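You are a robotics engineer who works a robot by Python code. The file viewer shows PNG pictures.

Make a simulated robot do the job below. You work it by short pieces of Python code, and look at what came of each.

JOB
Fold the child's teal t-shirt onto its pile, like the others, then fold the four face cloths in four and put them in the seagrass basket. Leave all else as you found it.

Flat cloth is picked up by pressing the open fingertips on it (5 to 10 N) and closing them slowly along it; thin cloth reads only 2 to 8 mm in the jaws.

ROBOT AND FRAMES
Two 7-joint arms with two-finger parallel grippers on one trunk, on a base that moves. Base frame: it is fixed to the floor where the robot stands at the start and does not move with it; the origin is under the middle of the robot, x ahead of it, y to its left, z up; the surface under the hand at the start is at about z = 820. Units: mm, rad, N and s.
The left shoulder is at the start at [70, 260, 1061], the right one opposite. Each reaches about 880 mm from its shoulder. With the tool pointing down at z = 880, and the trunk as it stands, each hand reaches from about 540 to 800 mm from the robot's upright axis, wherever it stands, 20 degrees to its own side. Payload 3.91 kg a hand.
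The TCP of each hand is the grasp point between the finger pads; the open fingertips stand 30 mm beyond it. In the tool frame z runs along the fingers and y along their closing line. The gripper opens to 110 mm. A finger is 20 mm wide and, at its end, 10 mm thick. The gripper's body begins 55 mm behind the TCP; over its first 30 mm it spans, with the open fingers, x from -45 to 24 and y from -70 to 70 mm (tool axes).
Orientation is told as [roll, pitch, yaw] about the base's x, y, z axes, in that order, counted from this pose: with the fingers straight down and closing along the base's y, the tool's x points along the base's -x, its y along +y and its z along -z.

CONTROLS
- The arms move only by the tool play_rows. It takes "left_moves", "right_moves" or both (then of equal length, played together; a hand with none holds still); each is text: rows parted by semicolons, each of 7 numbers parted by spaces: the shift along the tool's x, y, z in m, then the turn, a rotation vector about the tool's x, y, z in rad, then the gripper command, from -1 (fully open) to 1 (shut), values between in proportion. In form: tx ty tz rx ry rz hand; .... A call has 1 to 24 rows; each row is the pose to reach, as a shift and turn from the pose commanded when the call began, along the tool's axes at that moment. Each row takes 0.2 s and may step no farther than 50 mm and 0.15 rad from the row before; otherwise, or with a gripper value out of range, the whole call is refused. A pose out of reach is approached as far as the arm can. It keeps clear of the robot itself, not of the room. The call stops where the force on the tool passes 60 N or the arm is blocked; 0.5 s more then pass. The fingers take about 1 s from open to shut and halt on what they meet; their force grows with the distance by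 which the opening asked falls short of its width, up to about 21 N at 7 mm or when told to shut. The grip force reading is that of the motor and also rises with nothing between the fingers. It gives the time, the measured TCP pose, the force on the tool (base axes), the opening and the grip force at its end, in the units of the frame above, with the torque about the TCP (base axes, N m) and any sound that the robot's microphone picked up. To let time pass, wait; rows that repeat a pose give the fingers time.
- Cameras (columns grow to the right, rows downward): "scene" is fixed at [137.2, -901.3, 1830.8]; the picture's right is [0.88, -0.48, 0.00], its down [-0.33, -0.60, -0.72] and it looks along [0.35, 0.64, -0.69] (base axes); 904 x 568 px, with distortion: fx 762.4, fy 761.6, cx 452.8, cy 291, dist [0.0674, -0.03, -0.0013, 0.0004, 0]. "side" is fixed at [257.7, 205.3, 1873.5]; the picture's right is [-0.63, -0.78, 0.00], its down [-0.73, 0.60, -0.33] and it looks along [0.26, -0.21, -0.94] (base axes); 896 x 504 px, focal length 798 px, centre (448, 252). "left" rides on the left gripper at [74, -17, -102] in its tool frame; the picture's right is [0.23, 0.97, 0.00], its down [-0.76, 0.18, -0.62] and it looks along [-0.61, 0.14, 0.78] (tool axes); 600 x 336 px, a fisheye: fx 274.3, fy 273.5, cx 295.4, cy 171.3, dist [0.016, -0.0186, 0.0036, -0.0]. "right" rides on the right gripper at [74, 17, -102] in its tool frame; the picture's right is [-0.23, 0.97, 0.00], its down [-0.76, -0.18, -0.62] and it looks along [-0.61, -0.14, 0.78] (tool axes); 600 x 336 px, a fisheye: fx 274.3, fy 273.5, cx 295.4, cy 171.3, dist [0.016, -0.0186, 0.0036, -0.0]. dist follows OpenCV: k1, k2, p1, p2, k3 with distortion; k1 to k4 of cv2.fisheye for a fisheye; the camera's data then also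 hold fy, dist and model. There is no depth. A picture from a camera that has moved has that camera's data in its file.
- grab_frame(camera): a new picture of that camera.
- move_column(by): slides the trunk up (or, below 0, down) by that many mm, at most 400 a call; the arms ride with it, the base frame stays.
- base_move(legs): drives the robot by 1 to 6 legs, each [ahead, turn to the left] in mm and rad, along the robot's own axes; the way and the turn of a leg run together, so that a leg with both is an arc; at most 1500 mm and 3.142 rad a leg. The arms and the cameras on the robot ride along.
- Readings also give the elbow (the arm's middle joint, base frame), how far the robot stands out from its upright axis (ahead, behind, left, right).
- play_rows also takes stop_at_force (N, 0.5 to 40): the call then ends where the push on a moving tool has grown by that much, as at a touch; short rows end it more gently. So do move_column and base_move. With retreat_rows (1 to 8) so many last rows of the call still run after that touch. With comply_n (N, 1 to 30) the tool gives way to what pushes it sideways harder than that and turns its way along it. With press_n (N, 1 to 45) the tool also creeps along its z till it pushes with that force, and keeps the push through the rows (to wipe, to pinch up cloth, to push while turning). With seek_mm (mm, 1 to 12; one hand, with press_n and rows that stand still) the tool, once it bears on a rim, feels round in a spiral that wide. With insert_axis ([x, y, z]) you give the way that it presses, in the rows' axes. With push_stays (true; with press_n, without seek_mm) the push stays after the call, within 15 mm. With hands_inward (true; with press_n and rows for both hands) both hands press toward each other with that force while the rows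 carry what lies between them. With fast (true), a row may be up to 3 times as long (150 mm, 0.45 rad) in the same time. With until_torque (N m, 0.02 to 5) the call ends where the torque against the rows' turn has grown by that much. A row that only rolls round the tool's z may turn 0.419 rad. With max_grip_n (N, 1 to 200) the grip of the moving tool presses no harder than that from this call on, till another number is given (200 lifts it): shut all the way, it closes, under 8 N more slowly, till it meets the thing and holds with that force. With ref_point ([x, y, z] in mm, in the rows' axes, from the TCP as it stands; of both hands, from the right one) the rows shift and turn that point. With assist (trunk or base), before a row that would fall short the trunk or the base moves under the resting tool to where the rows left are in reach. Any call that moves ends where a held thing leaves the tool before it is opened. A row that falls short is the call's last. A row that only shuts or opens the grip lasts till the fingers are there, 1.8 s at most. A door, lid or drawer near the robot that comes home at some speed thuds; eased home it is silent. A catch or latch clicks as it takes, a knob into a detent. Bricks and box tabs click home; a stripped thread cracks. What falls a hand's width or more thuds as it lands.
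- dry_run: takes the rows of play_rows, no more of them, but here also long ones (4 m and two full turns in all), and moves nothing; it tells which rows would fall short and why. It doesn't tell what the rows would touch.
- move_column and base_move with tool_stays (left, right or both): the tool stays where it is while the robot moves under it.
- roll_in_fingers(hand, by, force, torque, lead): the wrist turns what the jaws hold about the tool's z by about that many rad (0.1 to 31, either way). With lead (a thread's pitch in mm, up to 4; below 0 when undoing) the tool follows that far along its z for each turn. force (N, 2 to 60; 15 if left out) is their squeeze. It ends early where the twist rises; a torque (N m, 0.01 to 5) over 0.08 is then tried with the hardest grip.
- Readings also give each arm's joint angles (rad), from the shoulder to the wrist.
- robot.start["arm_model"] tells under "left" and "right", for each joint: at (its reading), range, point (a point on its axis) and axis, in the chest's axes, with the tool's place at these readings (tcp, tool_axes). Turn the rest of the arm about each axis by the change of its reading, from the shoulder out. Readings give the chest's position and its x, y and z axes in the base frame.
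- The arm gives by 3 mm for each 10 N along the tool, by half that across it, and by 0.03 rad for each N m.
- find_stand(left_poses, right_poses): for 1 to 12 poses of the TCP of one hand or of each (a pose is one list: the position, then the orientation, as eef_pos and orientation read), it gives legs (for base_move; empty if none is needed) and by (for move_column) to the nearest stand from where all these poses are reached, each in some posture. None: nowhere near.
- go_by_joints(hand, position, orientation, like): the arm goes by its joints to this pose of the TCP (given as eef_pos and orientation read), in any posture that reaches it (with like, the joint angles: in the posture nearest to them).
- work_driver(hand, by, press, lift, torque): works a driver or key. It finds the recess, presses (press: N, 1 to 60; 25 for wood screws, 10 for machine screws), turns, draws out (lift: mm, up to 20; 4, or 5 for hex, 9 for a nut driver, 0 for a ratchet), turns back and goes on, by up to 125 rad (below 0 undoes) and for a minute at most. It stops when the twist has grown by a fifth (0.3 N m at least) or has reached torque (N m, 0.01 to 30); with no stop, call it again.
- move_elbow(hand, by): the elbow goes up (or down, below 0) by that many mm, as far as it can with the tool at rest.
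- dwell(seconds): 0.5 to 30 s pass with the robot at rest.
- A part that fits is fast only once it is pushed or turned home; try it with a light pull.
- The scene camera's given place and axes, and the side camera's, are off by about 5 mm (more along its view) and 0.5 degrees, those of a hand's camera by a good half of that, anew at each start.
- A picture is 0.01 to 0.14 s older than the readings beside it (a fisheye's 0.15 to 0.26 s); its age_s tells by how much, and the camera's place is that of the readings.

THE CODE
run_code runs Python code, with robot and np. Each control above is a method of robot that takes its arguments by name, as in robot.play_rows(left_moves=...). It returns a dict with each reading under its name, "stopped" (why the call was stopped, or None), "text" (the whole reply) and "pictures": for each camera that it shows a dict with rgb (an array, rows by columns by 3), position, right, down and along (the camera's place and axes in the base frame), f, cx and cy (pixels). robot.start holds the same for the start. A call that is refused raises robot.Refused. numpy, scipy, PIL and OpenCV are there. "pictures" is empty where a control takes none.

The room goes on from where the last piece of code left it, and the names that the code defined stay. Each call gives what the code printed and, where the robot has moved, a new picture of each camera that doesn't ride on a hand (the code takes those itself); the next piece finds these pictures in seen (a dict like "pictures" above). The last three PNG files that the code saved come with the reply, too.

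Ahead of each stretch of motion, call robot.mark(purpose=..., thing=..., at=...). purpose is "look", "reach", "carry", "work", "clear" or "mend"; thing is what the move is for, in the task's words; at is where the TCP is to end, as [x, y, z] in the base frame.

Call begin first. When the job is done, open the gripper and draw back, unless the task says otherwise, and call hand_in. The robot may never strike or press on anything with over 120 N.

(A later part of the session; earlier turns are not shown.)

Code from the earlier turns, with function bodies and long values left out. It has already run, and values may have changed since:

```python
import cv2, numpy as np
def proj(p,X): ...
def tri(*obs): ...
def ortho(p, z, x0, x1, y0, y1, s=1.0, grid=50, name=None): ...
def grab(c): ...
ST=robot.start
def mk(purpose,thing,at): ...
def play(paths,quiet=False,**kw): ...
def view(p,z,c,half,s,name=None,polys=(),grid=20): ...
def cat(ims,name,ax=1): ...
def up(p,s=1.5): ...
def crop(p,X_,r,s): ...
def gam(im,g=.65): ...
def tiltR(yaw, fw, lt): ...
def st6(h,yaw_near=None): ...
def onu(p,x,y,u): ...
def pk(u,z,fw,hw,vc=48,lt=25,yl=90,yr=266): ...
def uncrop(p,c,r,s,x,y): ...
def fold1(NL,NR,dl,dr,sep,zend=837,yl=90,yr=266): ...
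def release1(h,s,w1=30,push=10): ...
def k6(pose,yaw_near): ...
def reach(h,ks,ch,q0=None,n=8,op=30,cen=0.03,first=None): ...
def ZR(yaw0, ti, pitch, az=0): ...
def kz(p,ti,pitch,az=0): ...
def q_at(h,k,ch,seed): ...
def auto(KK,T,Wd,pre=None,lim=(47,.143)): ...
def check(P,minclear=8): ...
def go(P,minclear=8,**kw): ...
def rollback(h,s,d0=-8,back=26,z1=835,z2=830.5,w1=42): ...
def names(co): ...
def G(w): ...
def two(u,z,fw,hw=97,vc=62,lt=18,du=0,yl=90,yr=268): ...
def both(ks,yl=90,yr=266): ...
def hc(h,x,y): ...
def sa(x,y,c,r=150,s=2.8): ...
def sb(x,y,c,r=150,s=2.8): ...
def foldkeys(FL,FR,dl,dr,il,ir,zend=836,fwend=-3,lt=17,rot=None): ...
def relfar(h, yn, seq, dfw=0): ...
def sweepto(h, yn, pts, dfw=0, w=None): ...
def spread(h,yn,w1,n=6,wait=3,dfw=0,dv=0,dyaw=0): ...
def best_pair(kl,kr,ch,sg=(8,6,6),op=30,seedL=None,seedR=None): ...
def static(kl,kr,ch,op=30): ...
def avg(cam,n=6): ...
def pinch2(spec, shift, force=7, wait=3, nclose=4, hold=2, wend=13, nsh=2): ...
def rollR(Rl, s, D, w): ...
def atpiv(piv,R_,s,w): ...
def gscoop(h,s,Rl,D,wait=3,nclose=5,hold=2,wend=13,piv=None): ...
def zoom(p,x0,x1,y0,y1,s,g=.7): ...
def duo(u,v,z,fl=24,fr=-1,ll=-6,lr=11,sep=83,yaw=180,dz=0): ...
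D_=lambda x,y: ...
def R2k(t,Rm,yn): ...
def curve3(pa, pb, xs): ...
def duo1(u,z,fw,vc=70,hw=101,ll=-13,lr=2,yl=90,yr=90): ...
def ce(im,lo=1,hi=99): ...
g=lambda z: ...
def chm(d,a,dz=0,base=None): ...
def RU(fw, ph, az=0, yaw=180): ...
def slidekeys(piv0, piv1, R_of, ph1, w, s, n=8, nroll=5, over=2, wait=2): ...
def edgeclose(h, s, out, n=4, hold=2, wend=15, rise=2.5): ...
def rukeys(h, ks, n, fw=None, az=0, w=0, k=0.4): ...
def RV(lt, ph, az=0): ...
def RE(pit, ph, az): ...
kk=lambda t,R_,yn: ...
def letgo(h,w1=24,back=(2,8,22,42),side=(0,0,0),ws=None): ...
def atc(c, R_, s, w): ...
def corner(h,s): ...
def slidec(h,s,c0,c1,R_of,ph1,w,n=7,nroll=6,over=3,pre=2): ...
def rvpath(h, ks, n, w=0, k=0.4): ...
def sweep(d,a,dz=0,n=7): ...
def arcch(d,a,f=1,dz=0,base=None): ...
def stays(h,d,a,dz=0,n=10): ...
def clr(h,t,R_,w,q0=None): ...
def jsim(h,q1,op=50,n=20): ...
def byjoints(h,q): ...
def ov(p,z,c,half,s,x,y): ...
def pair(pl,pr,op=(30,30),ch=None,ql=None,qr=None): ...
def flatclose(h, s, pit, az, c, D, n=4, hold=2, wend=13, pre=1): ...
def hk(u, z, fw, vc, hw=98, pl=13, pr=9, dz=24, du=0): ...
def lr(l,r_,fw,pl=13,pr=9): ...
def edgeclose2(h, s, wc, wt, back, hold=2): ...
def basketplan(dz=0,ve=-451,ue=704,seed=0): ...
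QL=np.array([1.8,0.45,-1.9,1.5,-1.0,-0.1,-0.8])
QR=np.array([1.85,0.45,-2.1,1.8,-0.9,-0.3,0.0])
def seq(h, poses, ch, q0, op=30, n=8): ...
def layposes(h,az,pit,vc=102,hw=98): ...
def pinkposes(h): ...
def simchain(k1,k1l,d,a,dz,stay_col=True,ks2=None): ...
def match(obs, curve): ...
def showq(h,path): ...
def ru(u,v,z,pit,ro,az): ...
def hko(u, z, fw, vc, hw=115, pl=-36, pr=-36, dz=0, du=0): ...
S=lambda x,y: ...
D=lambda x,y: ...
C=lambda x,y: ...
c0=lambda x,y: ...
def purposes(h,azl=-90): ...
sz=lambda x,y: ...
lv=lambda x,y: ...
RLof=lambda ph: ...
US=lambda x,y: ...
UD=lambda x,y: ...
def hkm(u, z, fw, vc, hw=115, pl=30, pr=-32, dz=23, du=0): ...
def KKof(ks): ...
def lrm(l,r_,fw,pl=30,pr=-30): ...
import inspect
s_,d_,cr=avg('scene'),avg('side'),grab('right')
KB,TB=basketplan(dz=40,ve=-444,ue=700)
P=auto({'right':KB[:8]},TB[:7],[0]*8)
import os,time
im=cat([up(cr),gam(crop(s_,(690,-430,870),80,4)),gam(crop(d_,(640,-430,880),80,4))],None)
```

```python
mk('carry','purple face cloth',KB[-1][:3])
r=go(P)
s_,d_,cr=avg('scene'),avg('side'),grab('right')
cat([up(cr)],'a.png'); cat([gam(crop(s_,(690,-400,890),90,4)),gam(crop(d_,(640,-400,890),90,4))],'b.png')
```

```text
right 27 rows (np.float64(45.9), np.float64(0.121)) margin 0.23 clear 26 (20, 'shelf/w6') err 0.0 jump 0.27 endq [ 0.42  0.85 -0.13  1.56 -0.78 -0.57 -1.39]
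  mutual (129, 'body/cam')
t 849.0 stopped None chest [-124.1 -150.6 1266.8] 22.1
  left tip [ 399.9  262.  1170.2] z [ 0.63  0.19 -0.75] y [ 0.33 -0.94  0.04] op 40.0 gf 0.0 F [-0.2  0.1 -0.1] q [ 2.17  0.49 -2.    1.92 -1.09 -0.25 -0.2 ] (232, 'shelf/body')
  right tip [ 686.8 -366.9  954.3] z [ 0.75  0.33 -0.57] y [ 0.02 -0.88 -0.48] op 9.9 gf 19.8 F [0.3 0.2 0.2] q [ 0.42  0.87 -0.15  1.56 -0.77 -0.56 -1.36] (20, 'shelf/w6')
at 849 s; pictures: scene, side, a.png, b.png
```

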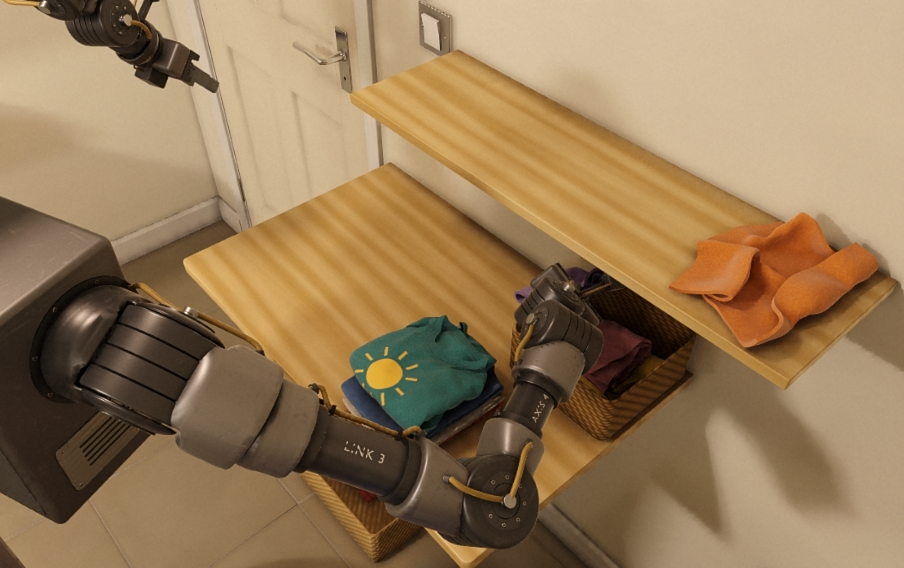

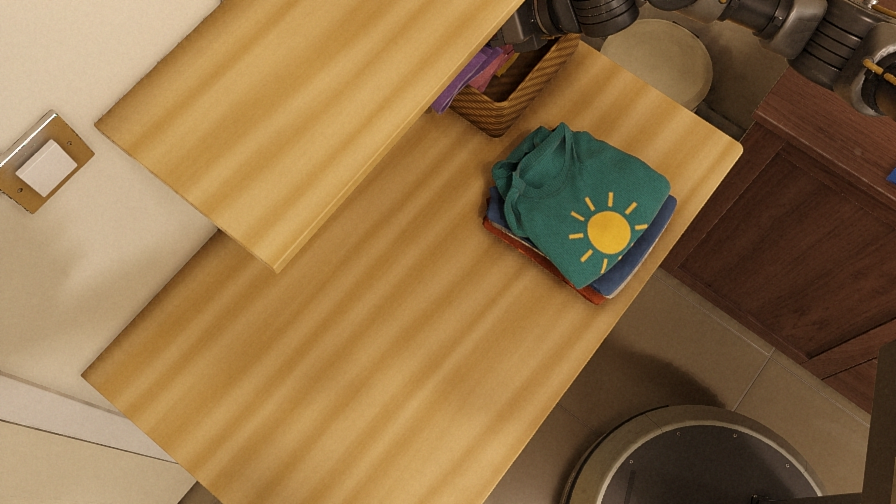

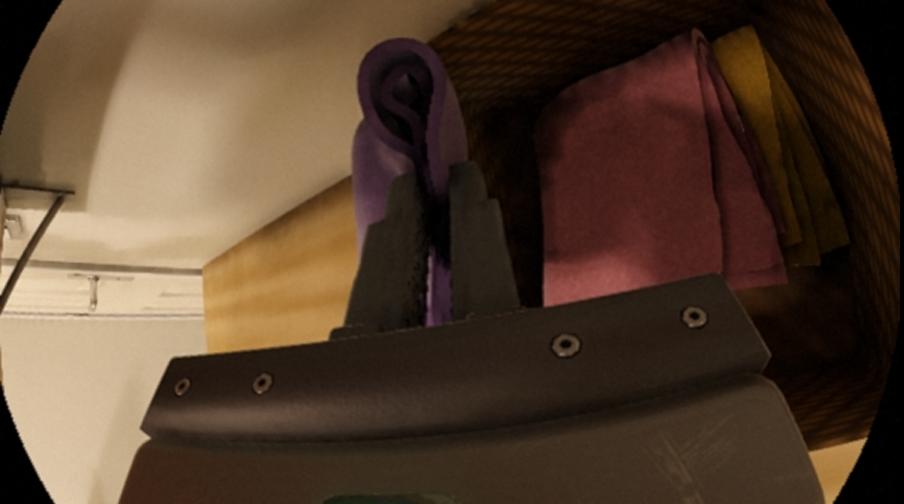

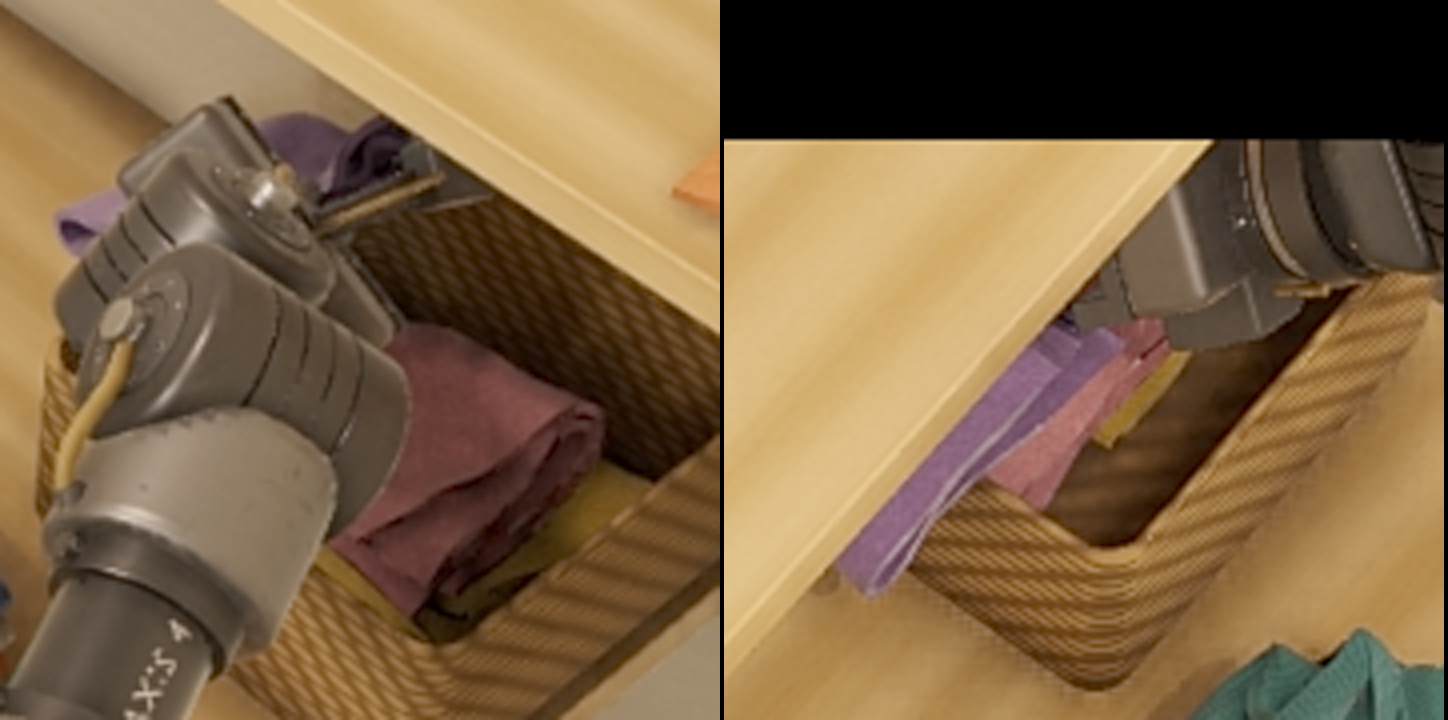

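```python
k0=st6('right',180)
rv_=lambda u,v,z,pit,ph,az:list(R2k(np.array([u,v,z],float),RU(pit,ph,az),180+az))
for phe in (-2,6,12,18):
    KK={'right':[k0,rv_(693,-398,943,46,26,0),rv_(696,-426,926,43,max(phe,18),0),rv_(697,-444,910,42,max(phe,10),0),rv_(697,-452,900,41,phe,0)]}
    P=auto(KK,[2,2,2,2],[0]*5); print(phe); check(P)
# stack heights from scene+right cameras
cat([view(cr,880,(690,-430),120,3),view(s_,880,(690,-430),120,3)],'a.png')
```

```text
-2
  right 8 rows (np.float64(16.8), np.float64(0.115)) margin 0.58 clear 7 (18, 'shelf/w5') err 0.0 jump 0.1 endq [ 0.6   0.92 -0.4   1.37 -0.86 -0.8  -1.62]
  mutual (565, 'upper/upper')
6
  right 8 rows (np.float64(16.8), np.float64(0.082)) margin 0.58 clear 1 (19, 'shelf/w6') err 0.0 jump 0.05 endq [ 0.56  0.94 -0.33  1.34 -0.87 -0.67 -1.58]
  mutual (565, 'upper/upper')
12
  right 8 rows (np.float64(16.8), np.float64(0.079)) margin 0.58 clear 7 (15, 'basketR/body') err 0.0 jump 0.05 endq [ 0.53  0.94 -0.28  1.32 -0.86 -0.56 -1.56]
  mutual (565, 'upper/upper')
18
  right 8 rows (np.float64(16.8), np.float64(0.084)) margin 0.58 clear 7 (6, 'basketR/body') err 0.0 jump 0.05 endq [ 0.5   0.95 -0.24  1.29 -0.86 -0.46 -1.54]
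  mutual (565, 'upper/upper')
at 849 s; pictures: a.png
```

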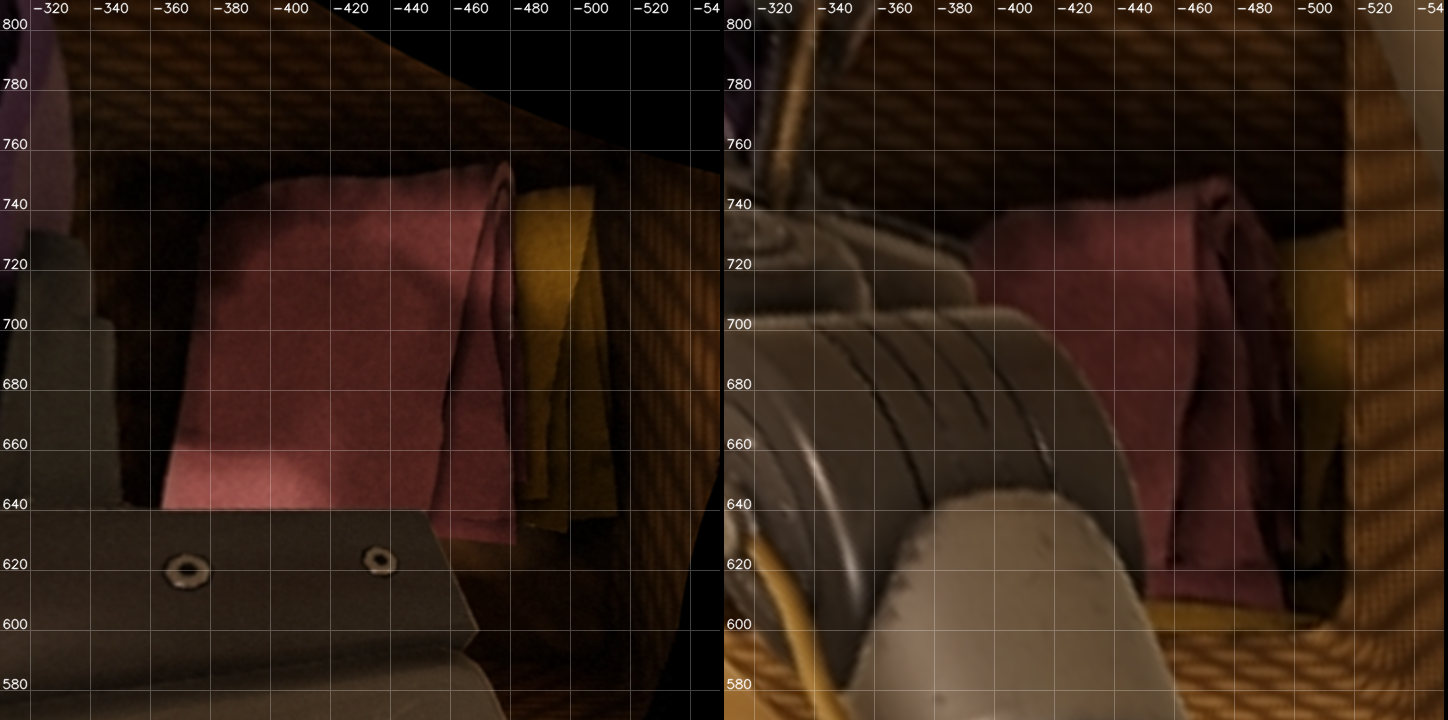

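```python
KK={'right':[k0,rv_(690,-398,943,46,26,0),rv_(692,-425,926,43,20,0),rv_(692,-441,910,42,15,0),rv_(692,-448,901,41,12,0)]}
P=auto(KK,[2,2,2,2],[0]*5)
r=go(P)
s_,d_,cr=avg('scene'),avg('side'),grab('right')
cat([up(cr)],'a.png'); cat([gam(crop(s_,(690,-400,890),90,4)),gam(crop(d_,(640,-400,890),90,4))],'b.png')
```

```text
right 8 rows (np.float64(16.5), np.float64(0.061)) margin 0.59 clear 7 (18, 'basketR/body') err 0.0 jump 0.04 endq [ 0.51  0.95 -0.28  1.35 -0.87 -0.58 -1.54]
  mutual (566, 'upper/upper')
t 851.2 stopped None chest [-124.  -150.7 1266.7] 22.1
  left tip [ 400.   261.9 1170.2] z [ 0.63  0.19 -0.75] y [ 0.33 -0.94  0.04] op 40.0 gf 0.1 F [ 0.2 -0.2 -0.1] q [ 2.17  0.49 -2.    1.92 -1.09 -0.25 -0.2 ] (232, 'shelf/body')
  right tip [ 691.9 -447.8  900.9] z [ 0.66  0.15 -0.74] y [-0.01 -0.98 -0.2 ] op 9.8 gf 18.9 F [0.3 0.4 0.6] q [ 0.51  0.94 -0.26  1.35 -0.88 -0.59 -1.54] (18, 'basketR/body')
at 851 s; pictures: scene, side, a.png, b.png
```

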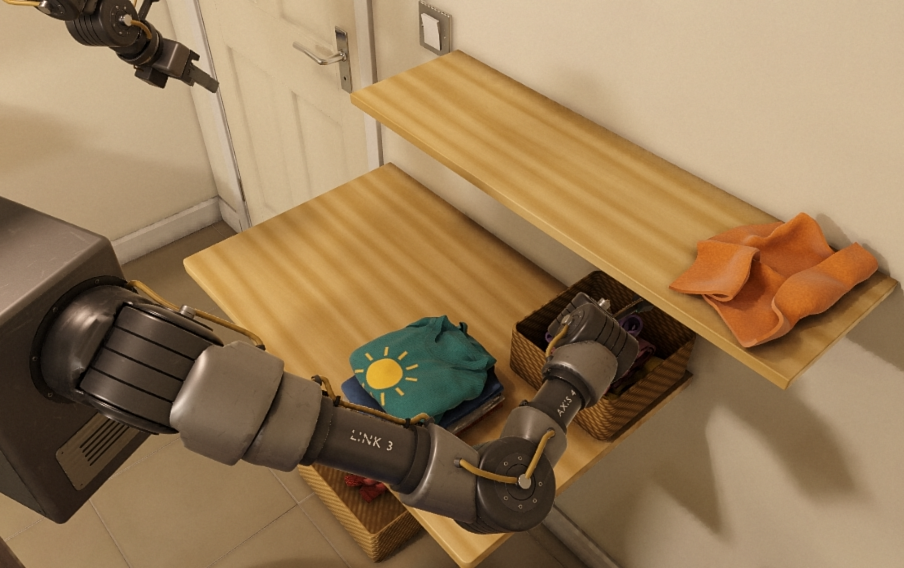

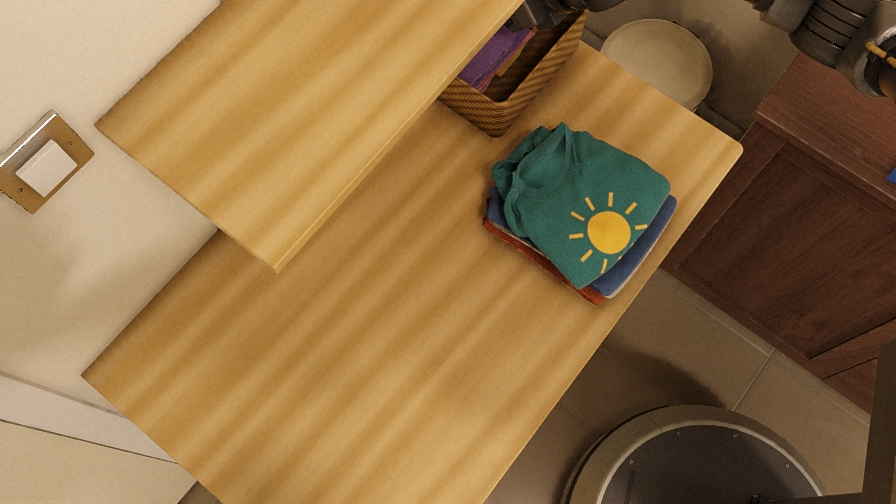

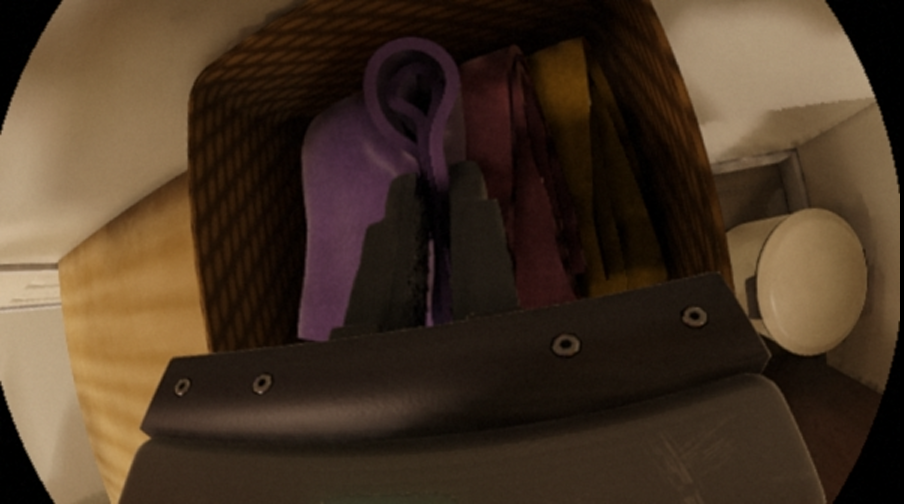

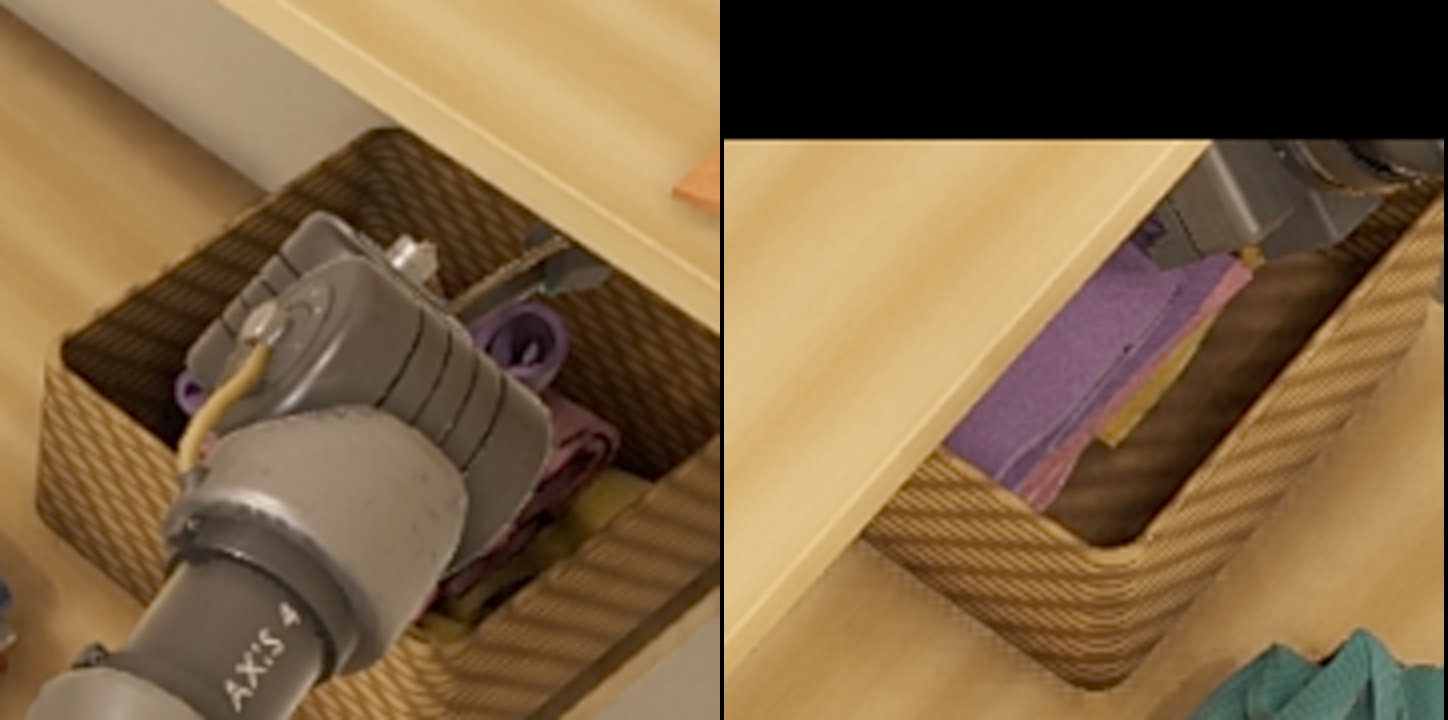

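```python
k0=st6('right',180); print(k0)
KK={'right':[k0,[691,-452,903,k0[3],k0[4],10],[683,-457,917,181,46,8],[665,-456,940,180,54,7],[641,-447,960,179,57,7],[589,-434,976,178,54,6],[530,-425,993,178,44,5]]}
P=auto(KK,[2,2,2,2,2,3],[10,22,36,44,46,46,46]); ok=check(P)
for t,Rm,w in P['right']: print((t-Rm[:,1]*w/2).round(0),(t+Rm[:,1]*w/2).round(0),round(w))
```

```text
[ 691.87 -447.82  900.91  175.3    41.55   11.52]
  right 13 rows (np.float64(28.9), np.float64(0.08)) margin 0.12 clear 0 (19, 'basketR/body') err 0.0 jump 0.23 endq [ 0.41  1.25 -0.3   2.21 -1.34 -0.8  -0.63]
  mutual (550, 'body/w6')
[ 692. -442.  903.] [ 692. -458.  900.] 16
[ 691. -441.  905.] [ 691. -463.  901.] 22
[ 688. -441.  910.] [ 688. -469.  906.] 29
[ 682. -439.  919.] [ 684. -475.  915.] 36
[ 674. -437.  929.] [ 676. -477.  927.] 40
[ 664. -434.  942.] [ 666. -478.  938.] 44
[ 654. -430.  952.] [ 655. -475.  949.] 45
[ 640. -424.  962.] [ 642. -470.  958.] 46
[ 616. -417.  971.] [ 617. -463.  967.] 46
[ 589. -411.  978.] [ 589. -457.  974.] 46
[ 567. -407.  984.] [ 567. -453.  980.] 46
[ 547. -404.  990.] [ 547. -450.  986.] 46
[ 530. -402.  995.] [ 530. -448.  991.] 46
at 851 s; pictures: none, as the robot has not moved
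```

```python
mk('clear','purple face cloth',[530,-425,993])
r=go(P)
s_,d_,cr=avg('scene'),avg('side'),grab('right')
cat([up(cr)],'a.png'); cat([gam(crop(s_,(690,-420,890),90,4)),gam(crop(d_,(640,-400,890),90,4))],'b.png')
```

```text
right 13 rows (np.float64(28.9), np.float64(0.08)) margin 0.12 clear 0 (19, 'basketR/body') err 0.0 jump 0.23 endq [ 0.41  1.25 -0.3   2.21 -1.34 -0.8  -0.63]
  mutual (550, 'body/w6')
t 854.2 stopped None chest [-124.1 -150.6 1265.9] 22.1
  left tip [ 399.9  261.9 1170.2] z [ 0.63  0.19 -0.75] y [ 0.33 -0.94  0.04] op 40.0 gf 0.0 F [-0.  -0.1 -0.3] q [ 2.17  0.49 -1.99  1.92 -1.09 -0.25 -0.21] (232, 'shelf/body')
  right tip [ 529.8 -425.9  993.1] z [ 0.7   0.07 -0.71] y [ 0.   -1.   -0.09] op 47.1 gf 0.0 F [-0.1 -0.1  0.3] q [ 0.39  1.26 -0.3   2.21 -1.31 -0.8  -0.64] (43, 'shelf/cam')
at 854 s; pictures: scene, side, a.png, b.png
```

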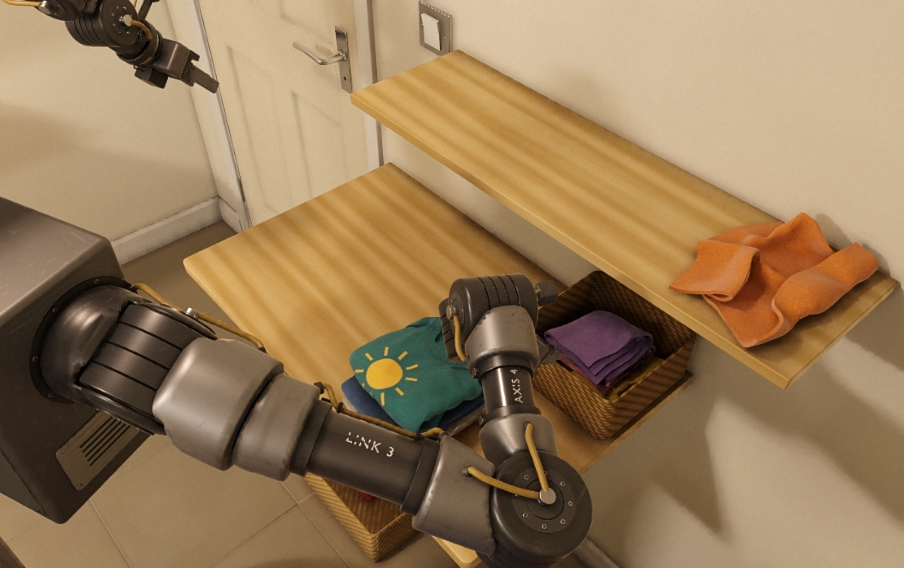

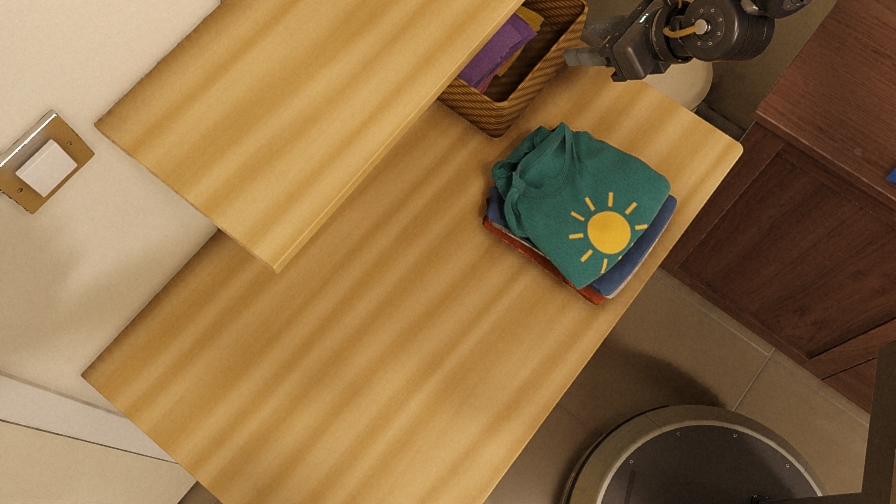

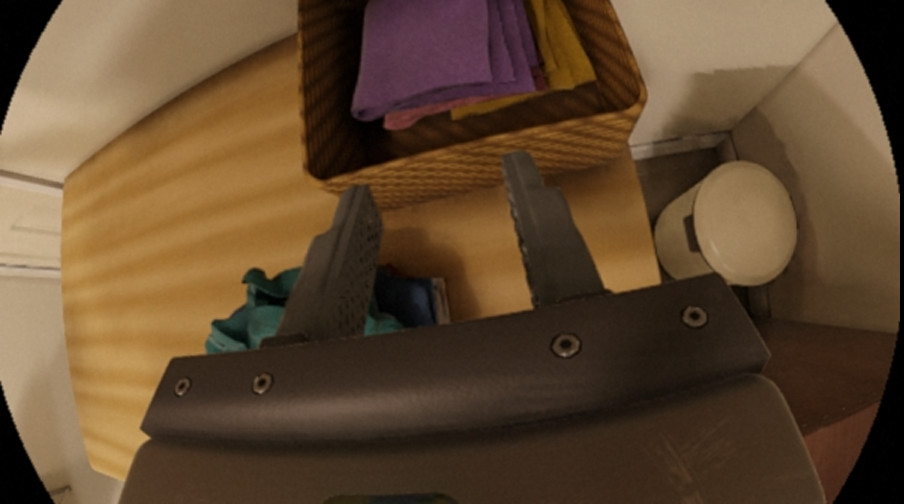

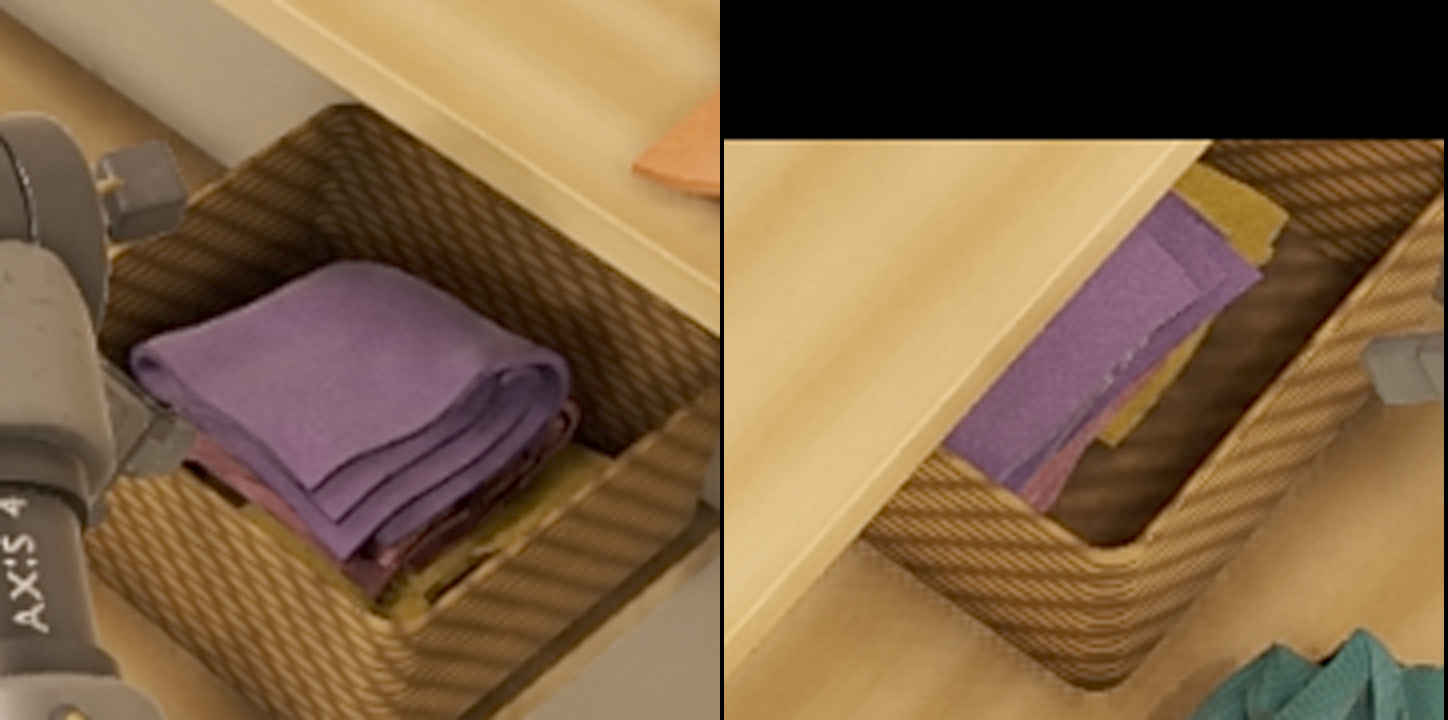

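```python
def unc(p,X_,r,s,x,y):
    u,v=proj(p,X_)[0]; return (p,int(u)-r+(x+.5)/s-.5,int(v)-r+(y+.5)/s-.5)
S=lambda x,y: unc(s_,(690,-420,890),90,4,x,y); Cc=lambda x,y:(cr,x/1.5,y/1.5)
print('top corner',tri(S(314,490),Cc(491,82)))
print('2nd',tri(S(337,521),Cc(513,82)))
print('3rd',tri(S(343,558),Cc(534,92)))
print('near-left',tri(S(133,358),Cc(353,108)))
s8=avg('scene',10) if 'n' in inspect.signature(avg).parameters else s_
cat([gam(zoom(s8,660,890,195,360,6,1.0),.9)],'a.png')
cat([view(s8,1186,(670,-640),140,4)],'b.png')
```

```text
top corner (array([ 630.8, -447.8,  880.4]), [0.3, 0.3])
2nd (array([ 628.9, -462.6,  876. ]), [0.6, 0.6])
3rd (array([ 619.3, -475.2,  872.3]), [0.9, 0.9])
near-left (array([ 674.8, -315.9,  820.2]), [3.2, 3.2])
at 854 s; pictures: a.png, b.png
```

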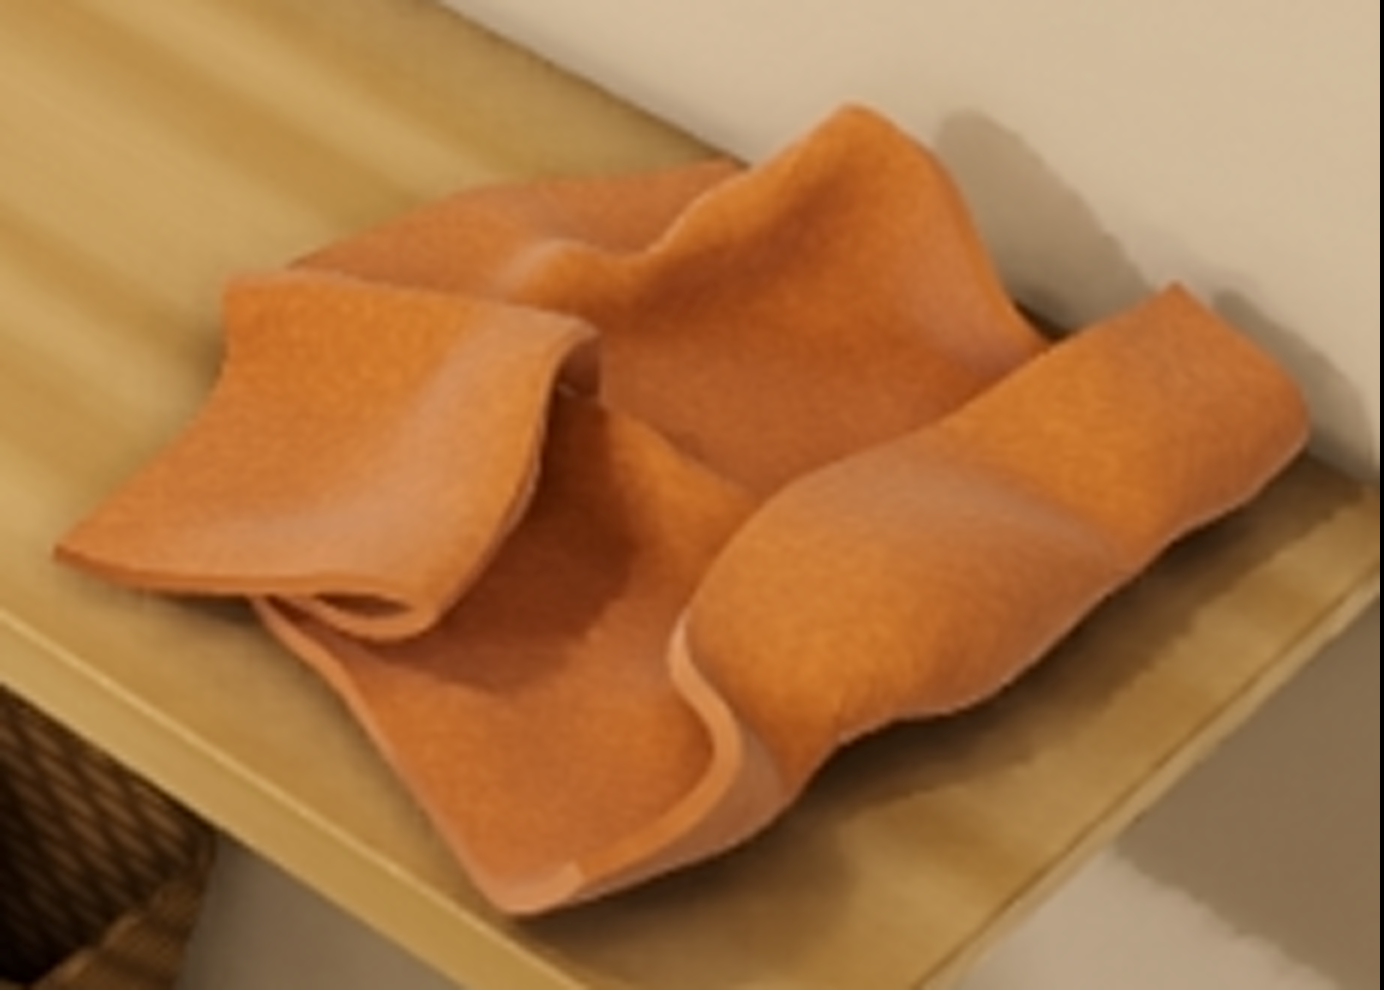

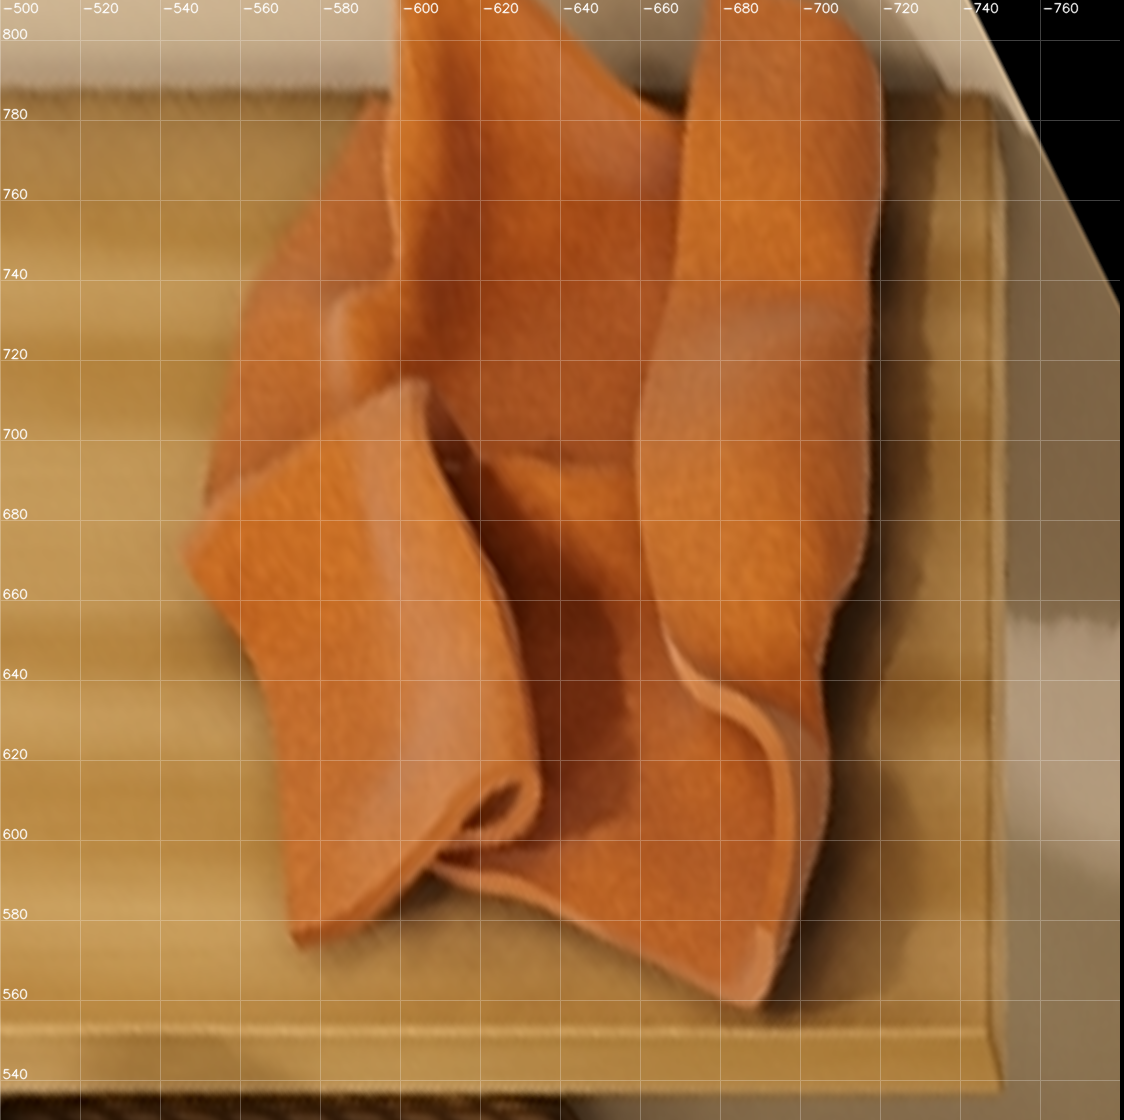

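```python
print([k for k in ST.keys()])
print({k:ST[k] for k in ST if 'stand' in k or 'out' in k or 'base' in k or 'chest' in k})
print(QL,QR)
cat([ortho(s_,120,-300,800,-900,300,.8,grid=100),ortho(d_,200,-300,800,-900,300,.8,grid=100)],'a.png')
```

```text
['stopped', 'text', 'clock', 'left_eef_pos', 'left_orientation', 'left_ft_force', 'left_ft_torque', 'left_opening', 'left_gripper_force', 'left_joint angles', 'left_elbow', 'right_eef_pos', 'right_orientation', 'right_ft_force', 'right_ft_torque', 'right_opening', 'right_gripper_force', 'right_joint angles', 'right_elbow', "right joints allow a turn about the tool's z of", 'trunk travel left (down, up)', 'robot x, y, heading', 'stands out', 'chest position', 'chest axes', 'pictures']
{"right joints allow a turn about the tool's z of": [3.665, -2.269], 'stands out': [650.0, 280.0, 490.0, 700.0], 'chest position': [-88.0, -174.2, 1265.9], 'chest axes': [[0.8211, 0.5707, -0.0001], [-0.5707, 0.8211, 0.0], [0.0001, 0.0001, 1.0]]}
[ 1.8   0.45 -1.9   1.5  -1.   -0.1  -0.8 ] [ 1.85  0.45 -2.1   1.8  -0.9  -0.3   0.  ]
at 854 s; pictures: a.png
```

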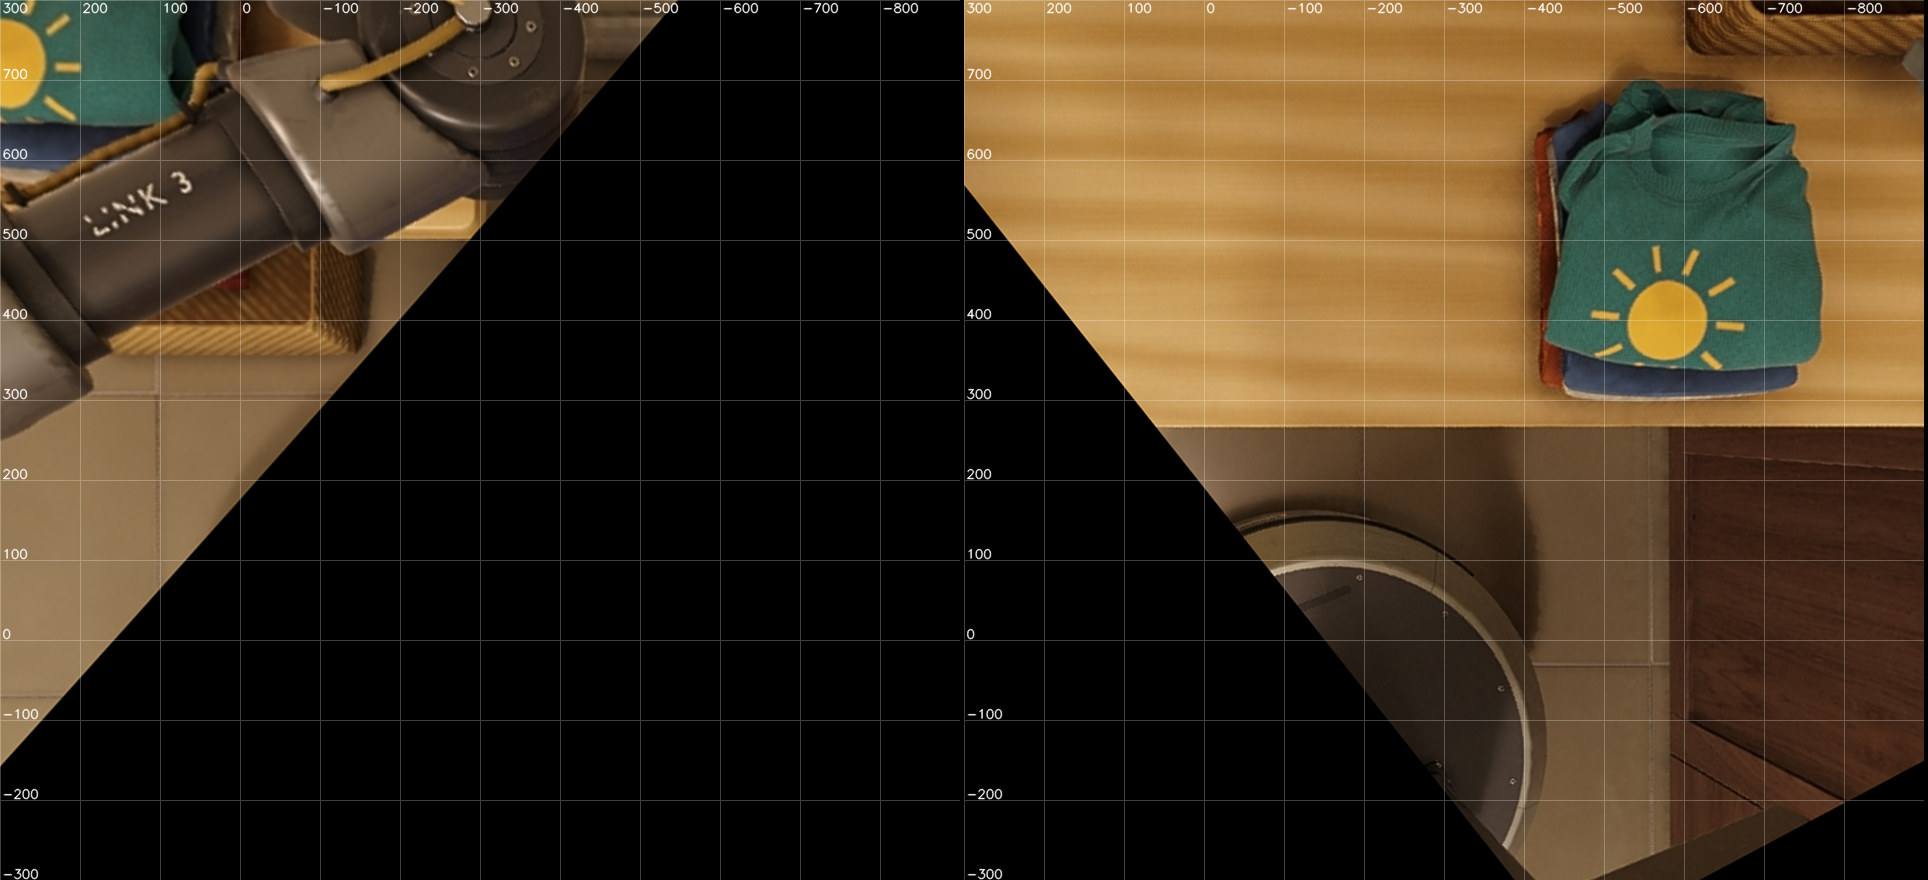

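```python
def K2p(k): return (np.array(k[:3],float),tiltR(*k[3:]))
res=[]
for d in (100,130,160,190):
  for a in (-50,-56,-62,-68):
    c=arcch(d,a,1,96)
    hl,hr=hko(405,1365,50,-620)
    pl=[((530,-530,1250),RU(40,0,-25)),((590,-568,1193),RU(36,0,-25)),((540,-545,1260),RU(30,-10,-5)),((470,-520,1320),RU(5,-35,45)),K2p(hl)]
    pl2=[((560,-530,1250),RU(18,22,-90)),((590,-585,1190),RU(18,22,-90)),((548,-585,1175),RU(18,42,-90)),((470,-520,1300),RU(22,50,-90)),((405,-505,1365),RU(30,50,-90))]
    pr=[((525,-690,1250),RU(40,0,10)),((585,-693,1192),RU(36,0,10)),((540,-705,1260),RU(30,10,0)),((470,-725,1320),RU(5,35,-45)),K2p(hr)]
    ol,ql=seq('left',pl,c,QL); ol2,_=seq('left',pl2,c,QL); orr,qr=seq('right',pr,c,QR)
    print(d,a,c[:2].round(0),'L',[(o[0],o[1]) for o in ol],'\n      L2',[(o[0],o[1]) for o in ol2],'\n      R',[(o[0],o[1]) for o in orr])
```

```text
100 -50 [ -27. -155.] L [(0.13, 0), (0.01, 2), (0.01, 1), (0.02, 0), (0.08, 0)] 
      L2 [(0.2, 0), (0.01, 20), (0.01, 40), (0.04, 0), (0.09, 0)] 
      R [(0.49, 0), (0.46, 0), (0.47, 0), (0.28, 0), (0.27, 0)]
100 -56 [ -29. -160.] L [(0.24, 0), (0.18, 0), (0.18, 0), (0.14, 0), (0.16, 0)] 
      L2 [(0.37, 0), (0.19, 0), (0.14, 0), (0.15, 0), (0.17, 0)] 
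      R [(0.5, 0), (0.43, 0), (0.44, 0), (0.29, 0), (0.2, 0)]
100 -62 [ -30. -165.] L [(0.26, 0), (0.31, 0), (0.21, 0), (0.18, 0), (0.18, 0)] 
      L2 [(0.35, 0), (0.38, 0), (0.28, 0), (0.16, 0), (0.17, 0)] 
      R [(0.5, 0), (0.28, 0), (0.29, 0), (0.28, 0), (0.02, 0)]
100 -68 [ -32. -170.] L [(0.26, 0), (0.3, 0), (0.22, 0), (0.2, 0), (0.18, 0)] 
      L2 [(0.33, 0), (0.36, 0), (0.3, 0), (0.15, 0), (0.17, 0)] 
      R [(0.41, 0), (0.01, 64), (0.01, 98), (0.01, 8), (0.2, 0)]
130 -50 [   2. -157.] L [(0.11, 0), (0.01, 0), (0.01, 0), (0.06, 0), (0.11, 0)] 
      L2 [(0.21, 0), (0.01, 5), (0.01, 2), (0.03, 0), (0.07, 0)] 
      R [(0.49, 0), (0.48, 0), (0.49, 0), (0.3, 0), (0.3, 0)]
130 -56 [   0. -163.] L [(0.23, 0), (0.17, 0), (0.18, 0), (0.16, 0), (0.17, 0)] 
      L2 [(0.36, 0), (0.21, 0), (0.11, 0), (0.12, 0), (0.15, 0)] 
      R [(0.51, 0), (0.47, 0), (0.48, 0), (0.31, 0), (0.3, 0)]
130 -62 [  -2. -170.] L [(0.26, 0), (0.31, 0), (0.22, 0), (0.19, 0), (0.18, 0)] 
      L2 [(0.34, 0), (0.38, 0), (0.24, 0), (0.16, 0), (0.17, 0)] 
      R [(0.52, 0), (0.44, 0), (0.45, 0), (0.31, 0), (0.21, 0)]
130 -68 [  -4. -176.] L [(0.26, 0), (0.29, 0), (0.23, 0), (0.21, 0), (0.19, 0)] 
      L2 [(0.32, 0), (0.36, 0), (0.27, 0), (0.16, 0), (0.17, 0)] 
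      R [(0.51, 0), (0.18, 0), (0.19, 0), (0.24, 0), (0.06, 0)]
160 -50 [  31. -158.] L [(0.08, 0), (0.01, 0), (0.01, 0), (0.05, 0), (0.13, 0)] 
      L2 [(0.2, 0), (0.01, 0), (0.01, 0), (0.02, 0), (0.04, 0)] 
      R [(0.49, 0), (0.49, 0), (0.5, 0), (0.32, 0), (0.32, 0)]
160 -56 [  29. -166.] L [(0.19, 0), (0.16, 0), (0.16, 0), (0.17, 0), (0.17, 0)] 
      L2 [(0.35, 0), (0.22, 0), (0.08, 0), (0.09, 0), (0.11, 0)] 
      R [(0.51, 0), (0.49, 0), (0.5, 0), (0.34, 0), (0.34, 0)]
160 -62 [  26. -174.] L [(0.27, 0), (0.3, 0), (0.23, 0), (0.2, 0), (0.18, 0)] 
      L2 [(0.34, 0), (0.37, 0), (0.2, 0), (0.15, 0), (0.17, 0)] 
      R [(0.53, 0), (0.49, 0), (0.5, 0), (0.33, 0), (0.32, 0)]
160 -68 [  23. -182.] L [(0.27, 0), (0.29, 0), (0.25, 0), (0.23, 0), (0.19, 0)] 
      L2 [(0.32, 0), (0.36, 0), (0.25, 0), (0.16, 0), (0.18, 0)] 
      R [(0.55, 0), (0.34, 0), (0.35, 0), (0.34, 0), (0.22, 0)]
190 -50 [  60. -160.] L [(0.05, 0), (0.01, 0), (0.01, 0), (0.03, 0), (0.09, 0)] 
      L2 [(0.19, 0), (0.03, 0), (0.01, 7), (0.01, 17), (0.01, 4)] 
      R [(0.5, 0), (0.5, 0), (0.51, 0), (0.33, 0), (0.33, 0)]
190 -56 [  57. -169.] L [(0.16, 0), (0.14, 0), (0.14, 0), (0.17, 0), (0.15, 0)] 
      L2 [(0.34, 0), (0.21, 0), (0.04, 0), (0.05, 0), (0.06, 0)] 
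      R [(0.52, 0), (0.51, 0), (0.52, 0), (0.36, 0), (0.36, 0)]
190 -62 [  55. -179.] L [(0.26, 0), (0.26, 0), (0.24, 0), (0.21, 0), (0.18, 0)] 
      L2 [(0.33, 0), (0.37, 0), (0.16, 0), (0.13, 0), (0.13, 0)] 
      R [(0.54, 0), (0.51, 0), (0.52, 0), (0.37, 0), (0.37, 0)]
190 -68 [  51. -188.] L [(0.27, 0), (0.29, 0), (0.26, 0), (0.24, 0), (0.11, 0)] 
      L2 [(0.32, 0), (0.36, 0), (0.24, 0), (0.16, 0), (0.18, 0)] 
      R [(0.56, 0), (0.45, 0), (0.46, 0), (0.35, 0), (0.34, 0)]
at 854 s; pictures: none, as the robot has not moved
```

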